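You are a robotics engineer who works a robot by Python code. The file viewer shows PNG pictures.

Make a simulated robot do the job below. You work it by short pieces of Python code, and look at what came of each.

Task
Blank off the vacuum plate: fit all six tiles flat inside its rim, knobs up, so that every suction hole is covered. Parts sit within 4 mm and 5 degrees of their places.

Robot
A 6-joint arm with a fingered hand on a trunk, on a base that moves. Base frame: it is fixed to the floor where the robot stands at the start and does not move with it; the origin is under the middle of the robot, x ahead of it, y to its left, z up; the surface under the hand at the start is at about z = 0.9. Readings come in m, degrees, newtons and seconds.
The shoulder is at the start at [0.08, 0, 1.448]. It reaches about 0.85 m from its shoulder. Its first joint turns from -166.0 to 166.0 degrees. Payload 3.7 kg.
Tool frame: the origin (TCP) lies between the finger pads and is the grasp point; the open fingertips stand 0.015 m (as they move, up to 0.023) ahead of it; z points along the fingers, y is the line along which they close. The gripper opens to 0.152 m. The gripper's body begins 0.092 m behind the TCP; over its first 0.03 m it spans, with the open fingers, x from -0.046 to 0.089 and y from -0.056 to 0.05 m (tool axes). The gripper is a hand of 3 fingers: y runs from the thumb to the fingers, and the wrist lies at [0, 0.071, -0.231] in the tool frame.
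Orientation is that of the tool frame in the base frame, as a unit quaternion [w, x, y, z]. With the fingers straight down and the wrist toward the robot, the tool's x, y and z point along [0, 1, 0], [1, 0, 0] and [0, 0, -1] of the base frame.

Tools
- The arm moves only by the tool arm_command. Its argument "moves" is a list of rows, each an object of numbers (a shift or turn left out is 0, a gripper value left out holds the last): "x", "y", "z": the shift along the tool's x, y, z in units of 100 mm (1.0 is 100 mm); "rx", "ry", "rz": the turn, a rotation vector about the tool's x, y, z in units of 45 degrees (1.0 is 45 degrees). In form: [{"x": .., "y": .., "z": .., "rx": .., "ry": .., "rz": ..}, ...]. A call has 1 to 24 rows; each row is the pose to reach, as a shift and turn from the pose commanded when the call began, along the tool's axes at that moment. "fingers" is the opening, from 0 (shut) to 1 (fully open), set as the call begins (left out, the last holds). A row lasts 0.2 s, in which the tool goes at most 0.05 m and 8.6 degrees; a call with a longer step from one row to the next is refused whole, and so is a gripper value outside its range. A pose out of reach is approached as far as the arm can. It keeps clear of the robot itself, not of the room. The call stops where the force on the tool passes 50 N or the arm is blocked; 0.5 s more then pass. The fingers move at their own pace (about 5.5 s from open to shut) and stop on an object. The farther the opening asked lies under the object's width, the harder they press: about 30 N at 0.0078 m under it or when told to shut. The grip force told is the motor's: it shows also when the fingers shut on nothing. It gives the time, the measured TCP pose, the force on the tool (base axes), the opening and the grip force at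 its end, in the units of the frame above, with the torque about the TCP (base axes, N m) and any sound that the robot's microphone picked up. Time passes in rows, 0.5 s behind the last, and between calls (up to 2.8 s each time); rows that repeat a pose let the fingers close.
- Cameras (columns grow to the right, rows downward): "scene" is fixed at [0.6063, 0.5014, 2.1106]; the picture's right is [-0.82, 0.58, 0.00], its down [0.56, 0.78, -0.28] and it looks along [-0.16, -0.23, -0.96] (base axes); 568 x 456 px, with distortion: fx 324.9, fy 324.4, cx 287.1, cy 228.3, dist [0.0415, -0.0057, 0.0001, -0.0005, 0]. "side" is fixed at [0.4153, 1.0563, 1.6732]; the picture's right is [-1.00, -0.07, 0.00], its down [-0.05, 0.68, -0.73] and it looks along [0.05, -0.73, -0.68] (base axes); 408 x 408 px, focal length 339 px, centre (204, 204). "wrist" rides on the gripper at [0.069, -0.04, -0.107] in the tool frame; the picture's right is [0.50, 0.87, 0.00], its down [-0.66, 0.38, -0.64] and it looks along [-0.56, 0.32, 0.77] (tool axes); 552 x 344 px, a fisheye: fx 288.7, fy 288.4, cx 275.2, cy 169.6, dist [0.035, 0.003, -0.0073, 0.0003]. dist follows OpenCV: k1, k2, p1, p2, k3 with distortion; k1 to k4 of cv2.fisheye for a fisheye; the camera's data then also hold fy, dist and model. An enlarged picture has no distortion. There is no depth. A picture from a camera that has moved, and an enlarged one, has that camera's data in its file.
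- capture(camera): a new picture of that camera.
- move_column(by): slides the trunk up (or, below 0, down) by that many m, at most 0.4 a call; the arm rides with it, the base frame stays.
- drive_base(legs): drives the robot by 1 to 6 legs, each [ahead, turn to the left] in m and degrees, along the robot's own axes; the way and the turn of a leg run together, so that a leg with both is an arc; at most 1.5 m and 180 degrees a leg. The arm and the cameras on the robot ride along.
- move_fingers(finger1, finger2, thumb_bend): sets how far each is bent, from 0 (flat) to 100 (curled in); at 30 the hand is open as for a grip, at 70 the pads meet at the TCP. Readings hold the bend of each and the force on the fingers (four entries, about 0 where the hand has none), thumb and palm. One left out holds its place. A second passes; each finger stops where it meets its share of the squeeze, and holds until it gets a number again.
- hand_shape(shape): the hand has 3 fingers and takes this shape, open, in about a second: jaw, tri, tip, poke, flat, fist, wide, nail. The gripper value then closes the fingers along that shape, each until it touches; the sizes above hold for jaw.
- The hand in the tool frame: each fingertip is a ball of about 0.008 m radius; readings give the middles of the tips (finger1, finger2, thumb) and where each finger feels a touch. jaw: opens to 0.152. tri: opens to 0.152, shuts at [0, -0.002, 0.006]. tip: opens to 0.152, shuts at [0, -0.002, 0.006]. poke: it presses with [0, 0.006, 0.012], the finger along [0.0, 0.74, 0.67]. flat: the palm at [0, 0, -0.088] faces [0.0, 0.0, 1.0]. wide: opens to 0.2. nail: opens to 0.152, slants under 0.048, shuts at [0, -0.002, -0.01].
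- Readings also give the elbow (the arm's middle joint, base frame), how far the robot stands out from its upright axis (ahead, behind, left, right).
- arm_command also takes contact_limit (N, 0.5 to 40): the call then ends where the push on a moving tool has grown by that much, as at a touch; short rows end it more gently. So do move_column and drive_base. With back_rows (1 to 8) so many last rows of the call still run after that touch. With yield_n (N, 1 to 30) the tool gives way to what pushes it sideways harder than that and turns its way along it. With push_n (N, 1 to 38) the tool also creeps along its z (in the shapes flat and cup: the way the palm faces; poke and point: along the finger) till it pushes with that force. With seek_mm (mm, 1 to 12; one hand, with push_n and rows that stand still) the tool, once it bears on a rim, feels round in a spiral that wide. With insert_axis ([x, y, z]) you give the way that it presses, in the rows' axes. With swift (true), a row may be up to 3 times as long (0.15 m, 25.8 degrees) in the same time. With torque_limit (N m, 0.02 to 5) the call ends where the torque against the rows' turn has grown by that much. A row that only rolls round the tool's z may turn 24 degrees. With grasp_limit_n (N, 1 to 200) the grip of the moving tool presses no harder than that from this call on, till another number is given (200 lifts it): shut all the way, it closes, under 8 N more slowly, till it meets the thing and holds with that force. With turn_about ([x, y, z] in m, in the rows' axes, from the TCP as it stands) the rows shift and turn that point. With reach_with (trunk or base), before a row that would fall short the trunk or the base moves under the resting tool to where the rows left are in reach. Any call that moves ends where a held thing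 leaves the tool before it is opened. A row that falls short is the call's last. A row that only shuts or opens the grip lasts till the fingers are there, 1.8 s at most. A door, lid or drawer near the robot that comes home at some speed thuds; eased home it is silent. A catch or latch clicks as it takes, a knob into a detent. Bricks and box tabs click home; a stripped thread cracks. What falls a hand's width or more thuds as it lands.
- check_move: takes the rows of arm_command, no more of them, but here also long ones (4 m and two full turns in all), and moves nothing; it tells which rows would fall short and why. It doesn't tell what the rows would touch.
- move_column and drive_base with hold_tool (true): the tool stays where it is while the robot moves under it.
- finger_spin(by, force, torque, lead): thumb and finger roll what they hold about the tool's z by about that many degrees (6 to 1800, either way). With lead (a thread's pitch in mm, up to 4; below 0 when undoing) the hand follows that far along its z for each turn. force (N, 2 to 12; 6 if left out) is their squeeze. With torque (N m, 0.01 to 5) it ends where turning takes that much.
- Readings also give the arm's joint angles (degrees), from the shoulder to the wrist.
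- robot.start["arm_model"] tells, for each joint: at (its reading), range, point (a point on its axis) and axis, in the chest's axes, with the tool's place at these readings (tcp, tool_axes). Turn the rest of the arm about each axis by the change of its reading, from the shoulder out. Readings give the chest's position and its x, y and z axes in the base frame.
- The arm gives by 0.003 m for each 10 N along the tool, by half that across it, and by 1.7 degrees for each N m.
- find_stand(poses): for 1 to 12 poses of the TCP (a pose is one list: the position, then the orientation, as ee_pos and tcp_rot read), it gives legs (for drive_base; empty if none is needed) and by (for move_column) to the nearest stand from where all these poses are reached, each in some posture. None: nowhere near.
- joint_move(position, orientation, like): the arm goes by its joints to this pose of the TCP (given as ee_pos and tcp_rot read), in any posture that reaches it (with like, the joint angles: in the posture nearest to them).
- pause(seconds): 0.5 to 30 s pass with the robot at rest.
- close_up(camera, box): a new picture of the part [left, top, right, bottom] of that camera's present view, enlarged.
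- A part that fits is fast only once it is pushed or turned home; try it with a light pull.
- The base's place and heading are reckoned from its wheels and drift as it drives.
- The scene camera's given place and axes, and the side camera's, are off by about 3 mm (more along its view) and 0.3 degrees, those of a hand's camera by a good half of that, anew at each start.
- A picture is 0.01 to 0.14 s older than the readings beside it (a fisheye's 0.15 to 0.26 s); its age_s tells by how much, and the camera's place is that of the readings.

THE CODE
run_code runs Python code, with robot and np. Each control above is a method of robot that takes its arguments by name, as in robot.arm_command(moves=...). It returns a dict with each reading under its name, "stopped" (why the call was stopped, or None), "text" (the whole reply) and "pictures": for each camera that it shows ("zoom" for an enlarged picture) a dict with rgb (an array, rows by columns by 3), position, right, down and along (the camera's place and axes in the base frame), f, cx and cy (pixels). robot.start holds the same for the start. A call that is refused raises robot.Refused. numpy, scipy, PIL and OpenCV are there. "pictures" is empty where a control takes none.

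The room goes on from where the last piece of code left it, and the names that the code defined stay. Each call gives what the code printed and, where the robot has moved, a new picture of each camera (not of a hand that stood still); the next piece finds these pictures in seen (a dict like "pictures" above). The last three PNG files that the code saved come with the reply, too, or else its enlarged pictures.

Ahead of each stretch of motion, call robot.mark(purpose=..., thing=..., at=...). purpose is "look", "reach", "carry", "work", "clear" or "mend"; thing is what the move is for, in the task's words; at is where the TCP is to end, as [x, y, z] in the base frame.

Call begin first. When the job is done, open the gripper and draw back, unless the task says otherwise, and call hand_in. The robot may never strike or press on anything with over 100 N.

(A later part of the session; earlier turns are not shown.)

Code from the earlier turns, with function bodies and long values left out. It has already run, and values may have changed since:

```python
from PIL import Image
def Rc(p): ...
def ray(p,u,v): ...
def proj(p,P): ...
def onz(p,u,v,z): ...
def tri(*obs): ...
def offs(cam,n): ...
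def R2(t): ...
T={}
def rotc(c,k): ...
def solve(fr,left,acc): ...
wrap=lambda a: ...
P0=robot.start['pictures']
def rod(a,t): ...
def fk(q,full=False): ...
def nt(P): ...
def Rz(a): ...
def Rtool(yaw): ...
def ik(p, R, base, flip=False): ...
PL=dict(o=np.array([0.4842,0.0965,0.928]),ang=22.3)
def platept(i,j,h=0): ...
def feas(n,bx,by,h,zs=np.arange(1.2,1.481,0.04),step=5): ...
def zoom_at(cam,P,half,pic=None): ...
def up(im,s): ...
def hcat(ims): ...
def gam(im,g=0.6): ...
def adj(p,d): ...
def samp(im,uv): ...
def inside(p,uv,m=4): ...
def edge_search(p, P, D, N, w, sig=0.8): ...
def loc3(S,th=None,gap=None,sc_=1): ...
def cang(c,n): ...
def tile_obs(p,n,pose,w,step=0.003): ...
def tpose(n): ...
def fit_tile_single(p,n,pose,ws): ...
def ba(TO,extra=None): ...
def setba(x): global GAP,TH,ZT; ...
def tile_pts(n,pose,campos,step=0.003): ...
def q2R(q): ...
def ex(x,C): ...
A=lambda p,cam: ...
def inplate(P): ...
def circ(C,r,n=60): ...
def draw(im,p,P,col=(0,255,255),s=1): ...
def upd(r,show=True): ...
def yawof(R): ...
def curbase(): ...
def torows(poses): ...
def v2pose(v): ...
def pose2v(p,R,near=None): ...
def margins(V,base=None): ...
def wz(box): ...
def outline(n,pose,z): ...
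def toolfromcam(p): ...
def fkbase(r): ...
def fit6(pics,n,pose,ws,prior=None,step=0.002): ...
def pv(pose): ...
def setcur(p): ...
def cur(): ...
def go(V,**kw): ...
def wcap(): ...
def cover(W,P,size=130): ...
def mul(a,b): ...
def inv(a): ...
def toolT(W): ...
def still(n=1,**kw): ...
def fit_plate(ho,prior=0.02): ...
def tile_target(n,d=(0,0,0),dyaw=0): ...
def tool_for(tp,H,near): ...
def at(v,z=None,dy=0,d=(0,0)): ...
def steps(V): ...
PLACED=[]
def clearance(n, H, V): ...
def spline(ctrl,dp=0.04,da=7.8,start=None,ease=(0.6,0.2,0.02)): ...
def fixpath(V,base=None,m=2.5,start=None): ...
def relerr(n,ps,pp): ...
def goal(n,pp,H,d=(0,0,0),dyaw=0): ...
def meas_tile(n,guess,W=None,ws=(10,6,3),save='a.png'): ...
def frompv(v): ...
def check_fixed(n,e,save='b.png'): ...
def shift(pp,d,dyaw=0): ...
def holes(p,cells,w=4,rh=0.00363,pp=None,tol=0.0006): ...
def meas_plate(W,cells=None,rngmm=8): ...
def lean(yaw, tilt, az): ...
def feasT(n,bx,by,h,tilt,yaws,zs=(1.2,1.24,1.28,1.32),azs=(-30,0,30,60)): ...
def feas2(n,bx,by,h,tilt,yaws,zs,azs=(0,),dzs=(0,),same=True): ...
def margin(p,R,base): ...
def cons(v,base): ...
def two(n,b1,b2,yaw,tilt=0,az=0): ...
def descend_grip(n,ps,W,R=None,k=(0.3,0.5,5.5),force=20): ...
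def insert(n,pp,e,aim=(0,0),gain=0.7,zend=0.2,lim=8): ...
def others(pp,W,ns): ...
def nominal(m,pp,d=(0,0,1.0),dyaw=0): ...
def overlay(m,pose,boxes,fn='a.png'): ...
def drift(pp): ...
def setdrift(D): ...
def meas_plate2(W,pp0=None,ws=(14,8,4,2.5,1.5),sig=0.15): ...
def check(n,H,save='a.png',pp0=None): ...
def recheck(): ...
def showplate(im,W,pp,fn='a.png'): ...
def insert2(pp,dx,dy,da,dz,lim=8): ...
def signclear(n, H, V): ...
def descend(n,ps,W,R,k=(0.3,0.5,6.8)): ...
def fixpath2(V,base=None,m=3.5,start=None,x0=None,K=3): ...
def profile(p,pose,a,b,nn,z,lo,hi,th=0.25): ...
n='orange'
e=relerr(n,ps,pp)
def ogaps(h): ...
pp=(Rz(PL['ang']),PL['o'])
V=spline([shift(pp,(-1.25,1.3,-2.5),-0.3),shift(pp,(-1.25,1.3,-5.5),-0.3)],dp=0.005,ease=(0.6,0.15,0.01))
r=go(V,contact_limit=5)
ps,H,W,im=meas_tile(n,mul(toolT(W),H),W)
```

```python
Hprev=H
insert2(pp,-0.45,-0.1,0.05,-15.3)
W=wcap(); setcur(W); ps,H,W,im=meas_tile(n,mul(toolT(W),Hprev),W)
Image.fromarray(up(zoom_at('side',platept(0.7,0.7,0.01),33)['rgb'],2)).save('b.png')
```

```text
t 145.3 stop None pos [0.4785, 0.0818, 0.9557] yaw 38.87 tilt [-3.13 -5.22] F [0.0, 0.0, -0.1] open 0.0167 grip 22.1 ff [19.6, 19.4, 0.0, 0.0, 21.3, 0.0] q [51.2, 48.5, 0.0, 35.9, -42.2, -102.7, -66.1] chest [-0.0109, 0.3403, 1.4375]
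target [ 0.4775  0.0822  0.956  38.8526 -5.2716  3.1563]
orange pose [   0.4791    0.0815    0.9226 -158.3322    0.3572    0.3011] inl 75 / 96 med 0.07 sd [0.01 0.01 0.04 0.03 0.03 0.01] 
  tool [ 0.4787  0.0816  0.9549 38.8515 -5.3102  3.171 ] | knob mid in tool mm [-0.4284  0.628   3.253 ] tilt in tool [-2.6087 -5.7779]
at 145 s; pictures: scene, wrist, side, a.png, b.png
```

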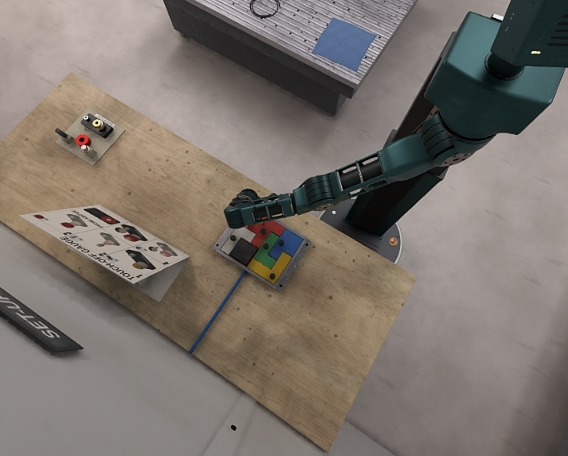

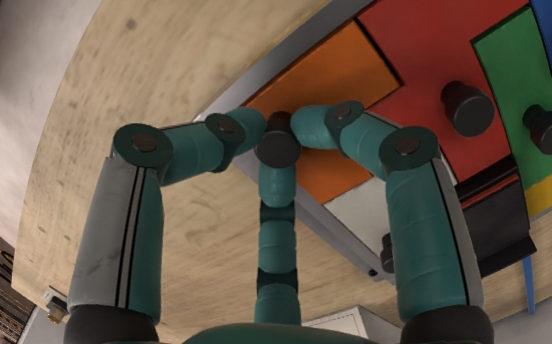

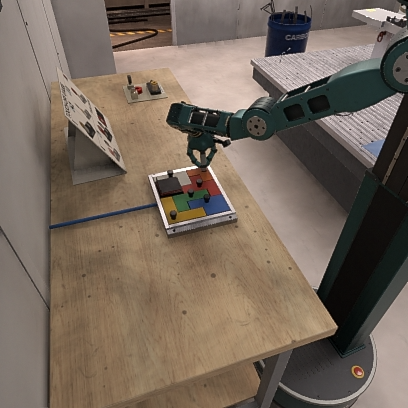

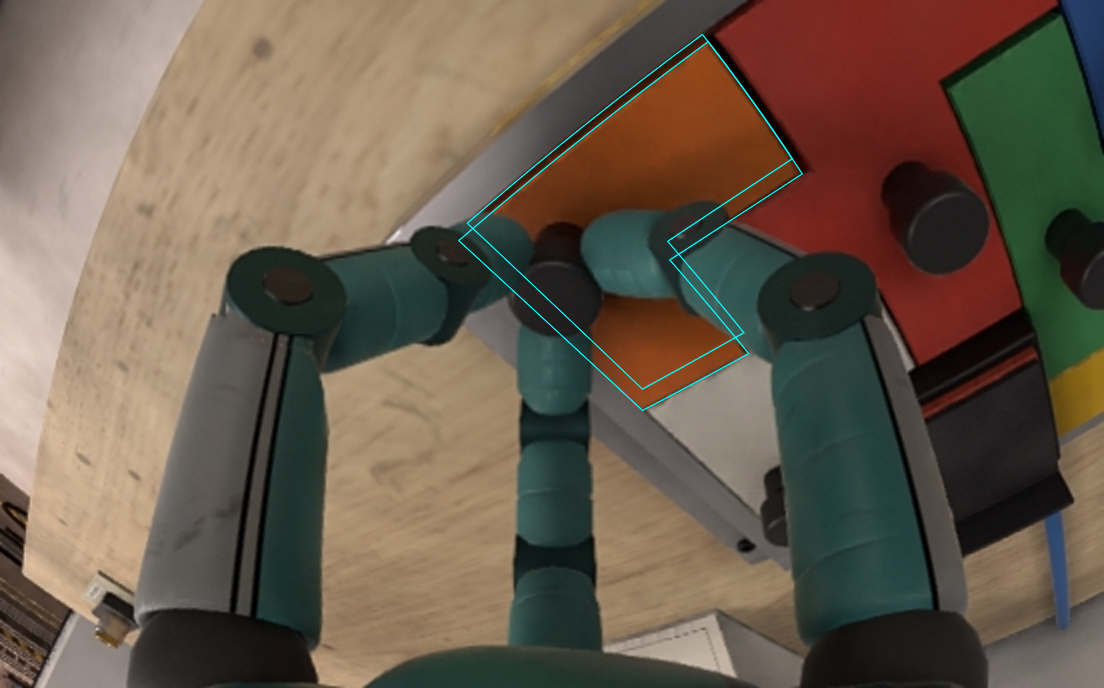

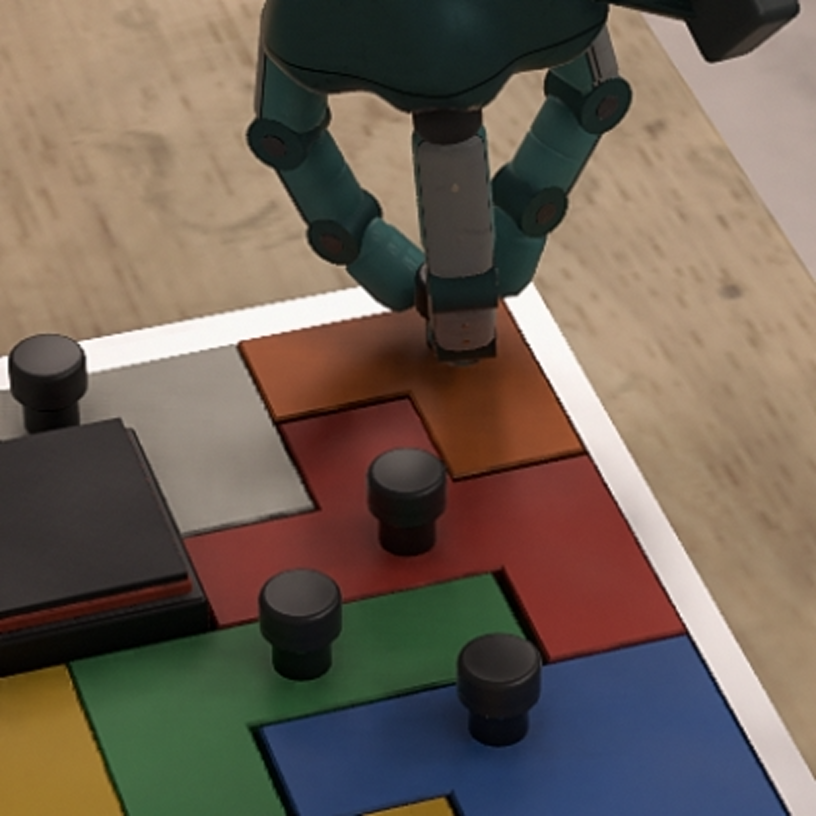

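```python
c=pose2v(*cur()); g=np.r_[0.44,0.03,1.11,70,0,0]
V=spline([at(c,0.99),at(c,1.02,6),g],start=c,ease=(0.6,0.2)); V=fixpath(V,start=c); print(V,margins(V),steps(V)); assert min(margins(V))>=1
robot.mark(purpose='clear',thing='orange tile',at=[float(a) for a in g[:3]])
still(1,fingers=0.25)
r=go(V,fingers=0.6); PLACED.append('orange')
fs=zoom_at('scene',platept(2,2.5,0.01),58); fd=zoom_at('side',platept(2,2.5,0.01),48)
Image.fromarray(hcat([up(fs['rgb'],2),up(fd['rgb'],2)])).save('a.png')
```

```text
[[ 0.4787  0.0816  0.966  38.9349 -5.3102  3.171 ]
 [ 0.4787  0.0816  0.9883 39.8232 -5.3102  3.171 ]
 [ 0.4779  0.0806  1.0106 43.1047 -5.2087  3.1104]
 [ 0.4715  0.072   1.0318 48.5472 -4.3246  2.5825]
 [ 0.4637  0.0616  1.0526 54.1409 -3.258   1.9456]
 [ 0.4555  0.0506  1.0732 59.7836 -2.125   1.269 ]
 [ 0.447   0.0393  1.0937 65.4525 -0.9546  0.57  ]
 [ 0.4417  0.0323  1.1059 68.8623 -0.2399  0.1433]
 [ 0.44    0.03    1.11   70.      0.      0.    ]] [10, 6, 4, 4, 4, 5, 6, 6, 6] (np.float64(0.02491329299767505), np.float64(5.830366222829704))
t 146.7 stop None pos [0.4783, 0.082, 0.9556] yaw 38.87 tilt [-3.28 -5.28] F [-0.2, 0.0, -0.6] open 0.0382 grip 0.0 ff [0.0, 0.0, 0.1, 0.0, 0.1, 0.0] q [51.2, 48.5, 0.0, 35.9, -42.2, -102.7, -66.1] chest [-0.011, 0.3404, 1.4375]
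t 149.0 stop None pos [0.438, 0.0275, 1.1127] yaw 69.85 tilt [0.08 0.45] F [-0.5, -0.1, 0.0] open 0.0904 grip 0.0 ff [0.0, 0.1, 0.0, 0.1, 0.1, 0.0] q [61.0, 43.7, 0.0, 82.9, -40.7, -109.3, -125.0] chest [-0.0108, 0.3404, 1.4375]
target [ 0.44  0.03  1.11 70.    0.    0.  ]
at 149 s; pictures: scene, wrist, side, a.png
```

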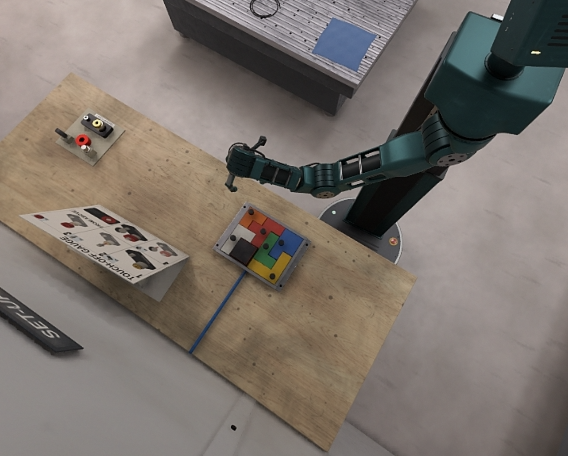

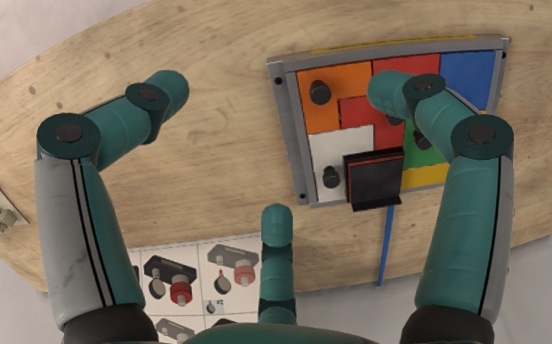

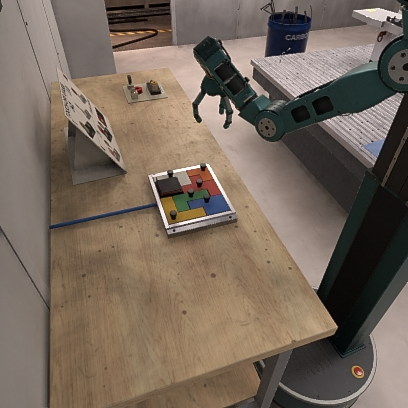

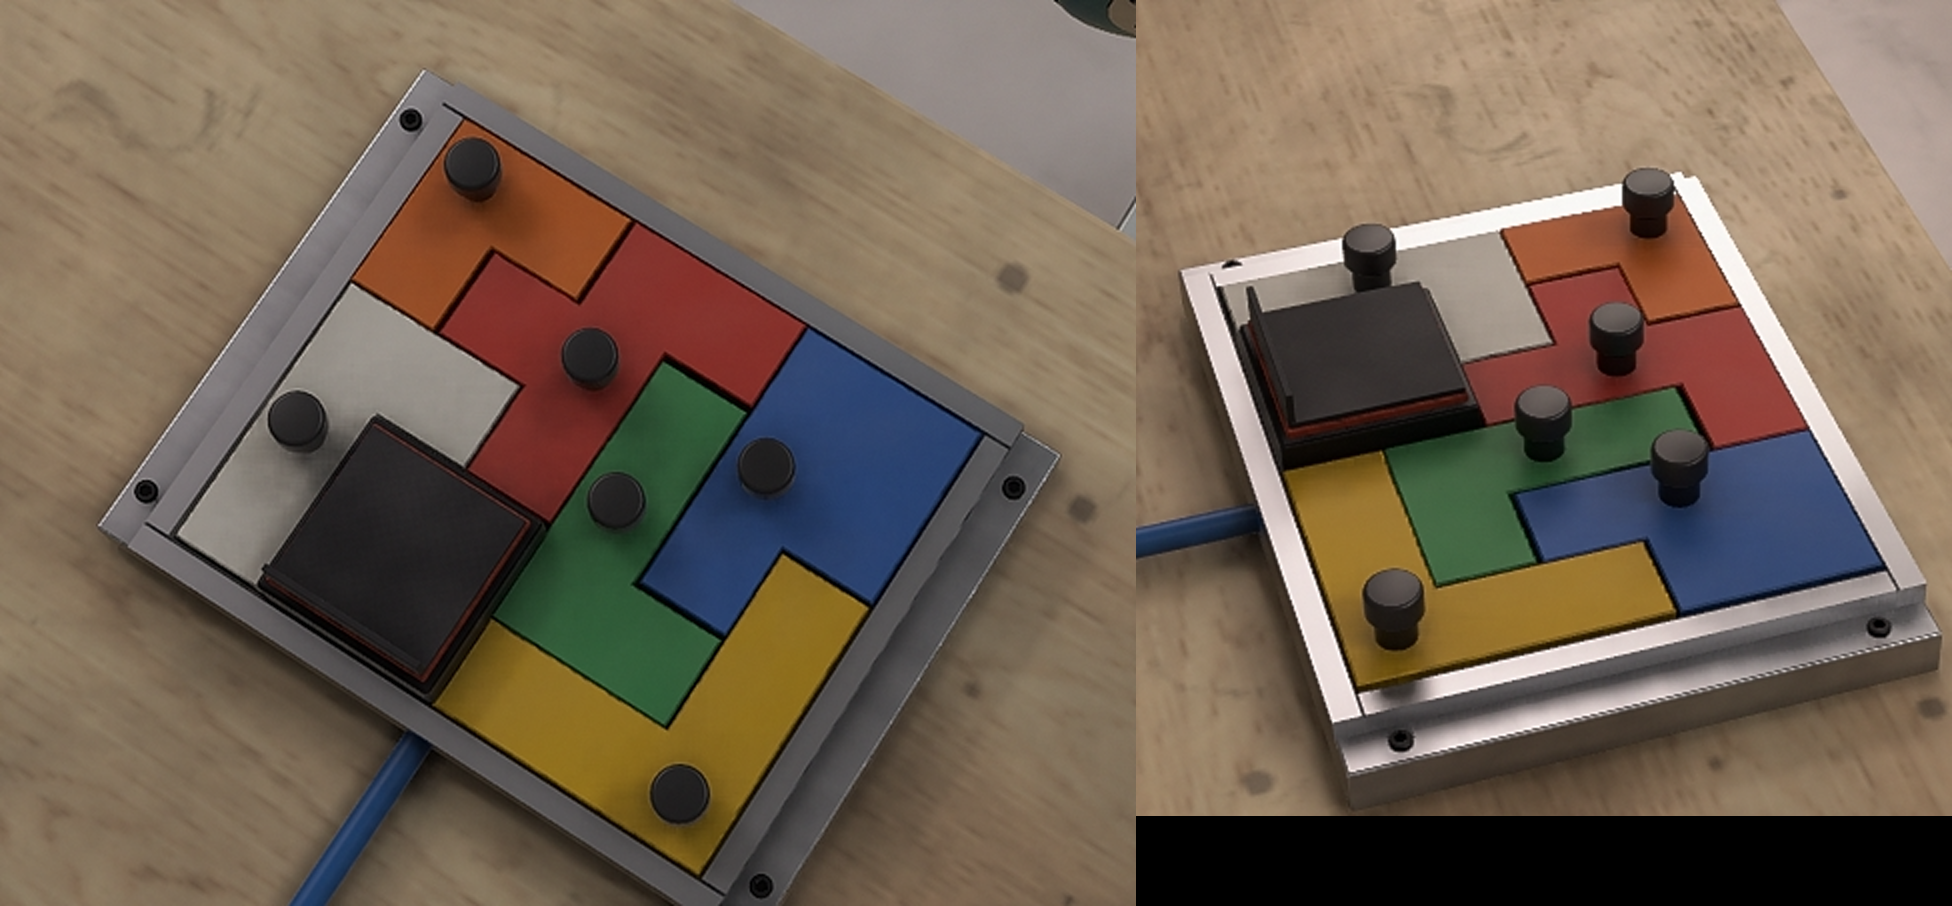

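```python
base=(Rz(22.153),np.array([0.48515,0.08695,0.92257]))
for m,a,b_ in [('orange',(471,165),(1648,186)),('white',(296,418),(1369,242)),('red',(589,355),(1617,322)),('green',(615,499),(1543,406)),('blue',(766,466),(1680,451)),('yellow',(679,793),(1393,593))]:
    P,er=tri((A(fs,'scene'),a[0]/2-.25,a[1]/2-.25),(A(fd,'side'),(b_[0]-1136)/2-.25,b_[1]/2-.25))
    print(m,np.round(base[0].T@(P-base[1])*1e3-np.r_[np.array(T[m]['cell'])*40,0],1))
now=robot.capture(camera='scene')['pictures']['scene']
Image.fromarray(up(hcat([P0['scene']['rgb'][90:360,:330],now['rgb'][90:360,:330]]),2.5)).save('a.png')
```

```text
orange [ 0.1 -0.6 33.2]
white [-0.6  0.4 33.3]
red [-0.7  0.2 32.9]
green [ 1.  -0.6 32.8]
blue [-0.1  0.5 33.2]
yellow [ 0.4 -0.1 32.6]
at 149 s; pictures: a.png
```

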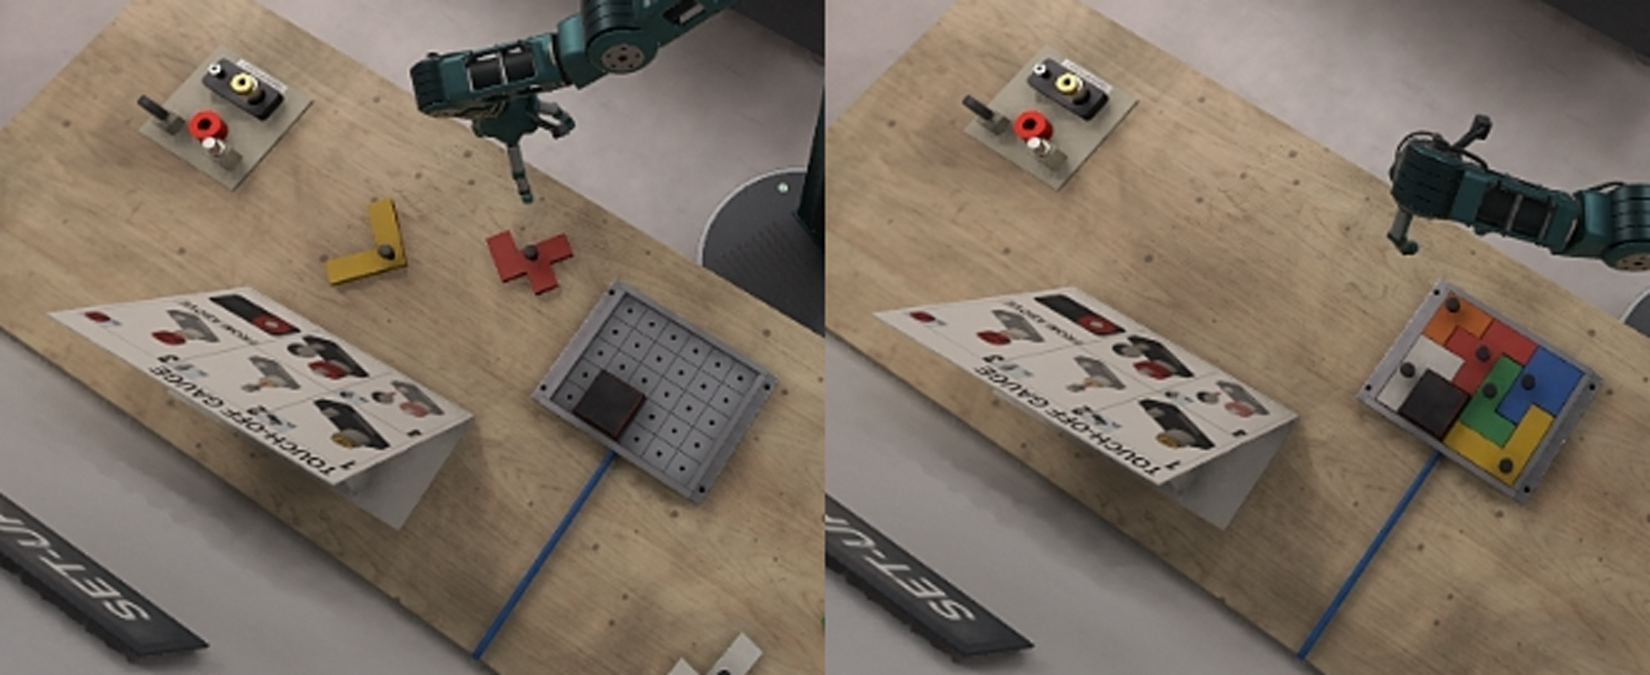

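Request:
hand_in()

```text
Handed in.
```

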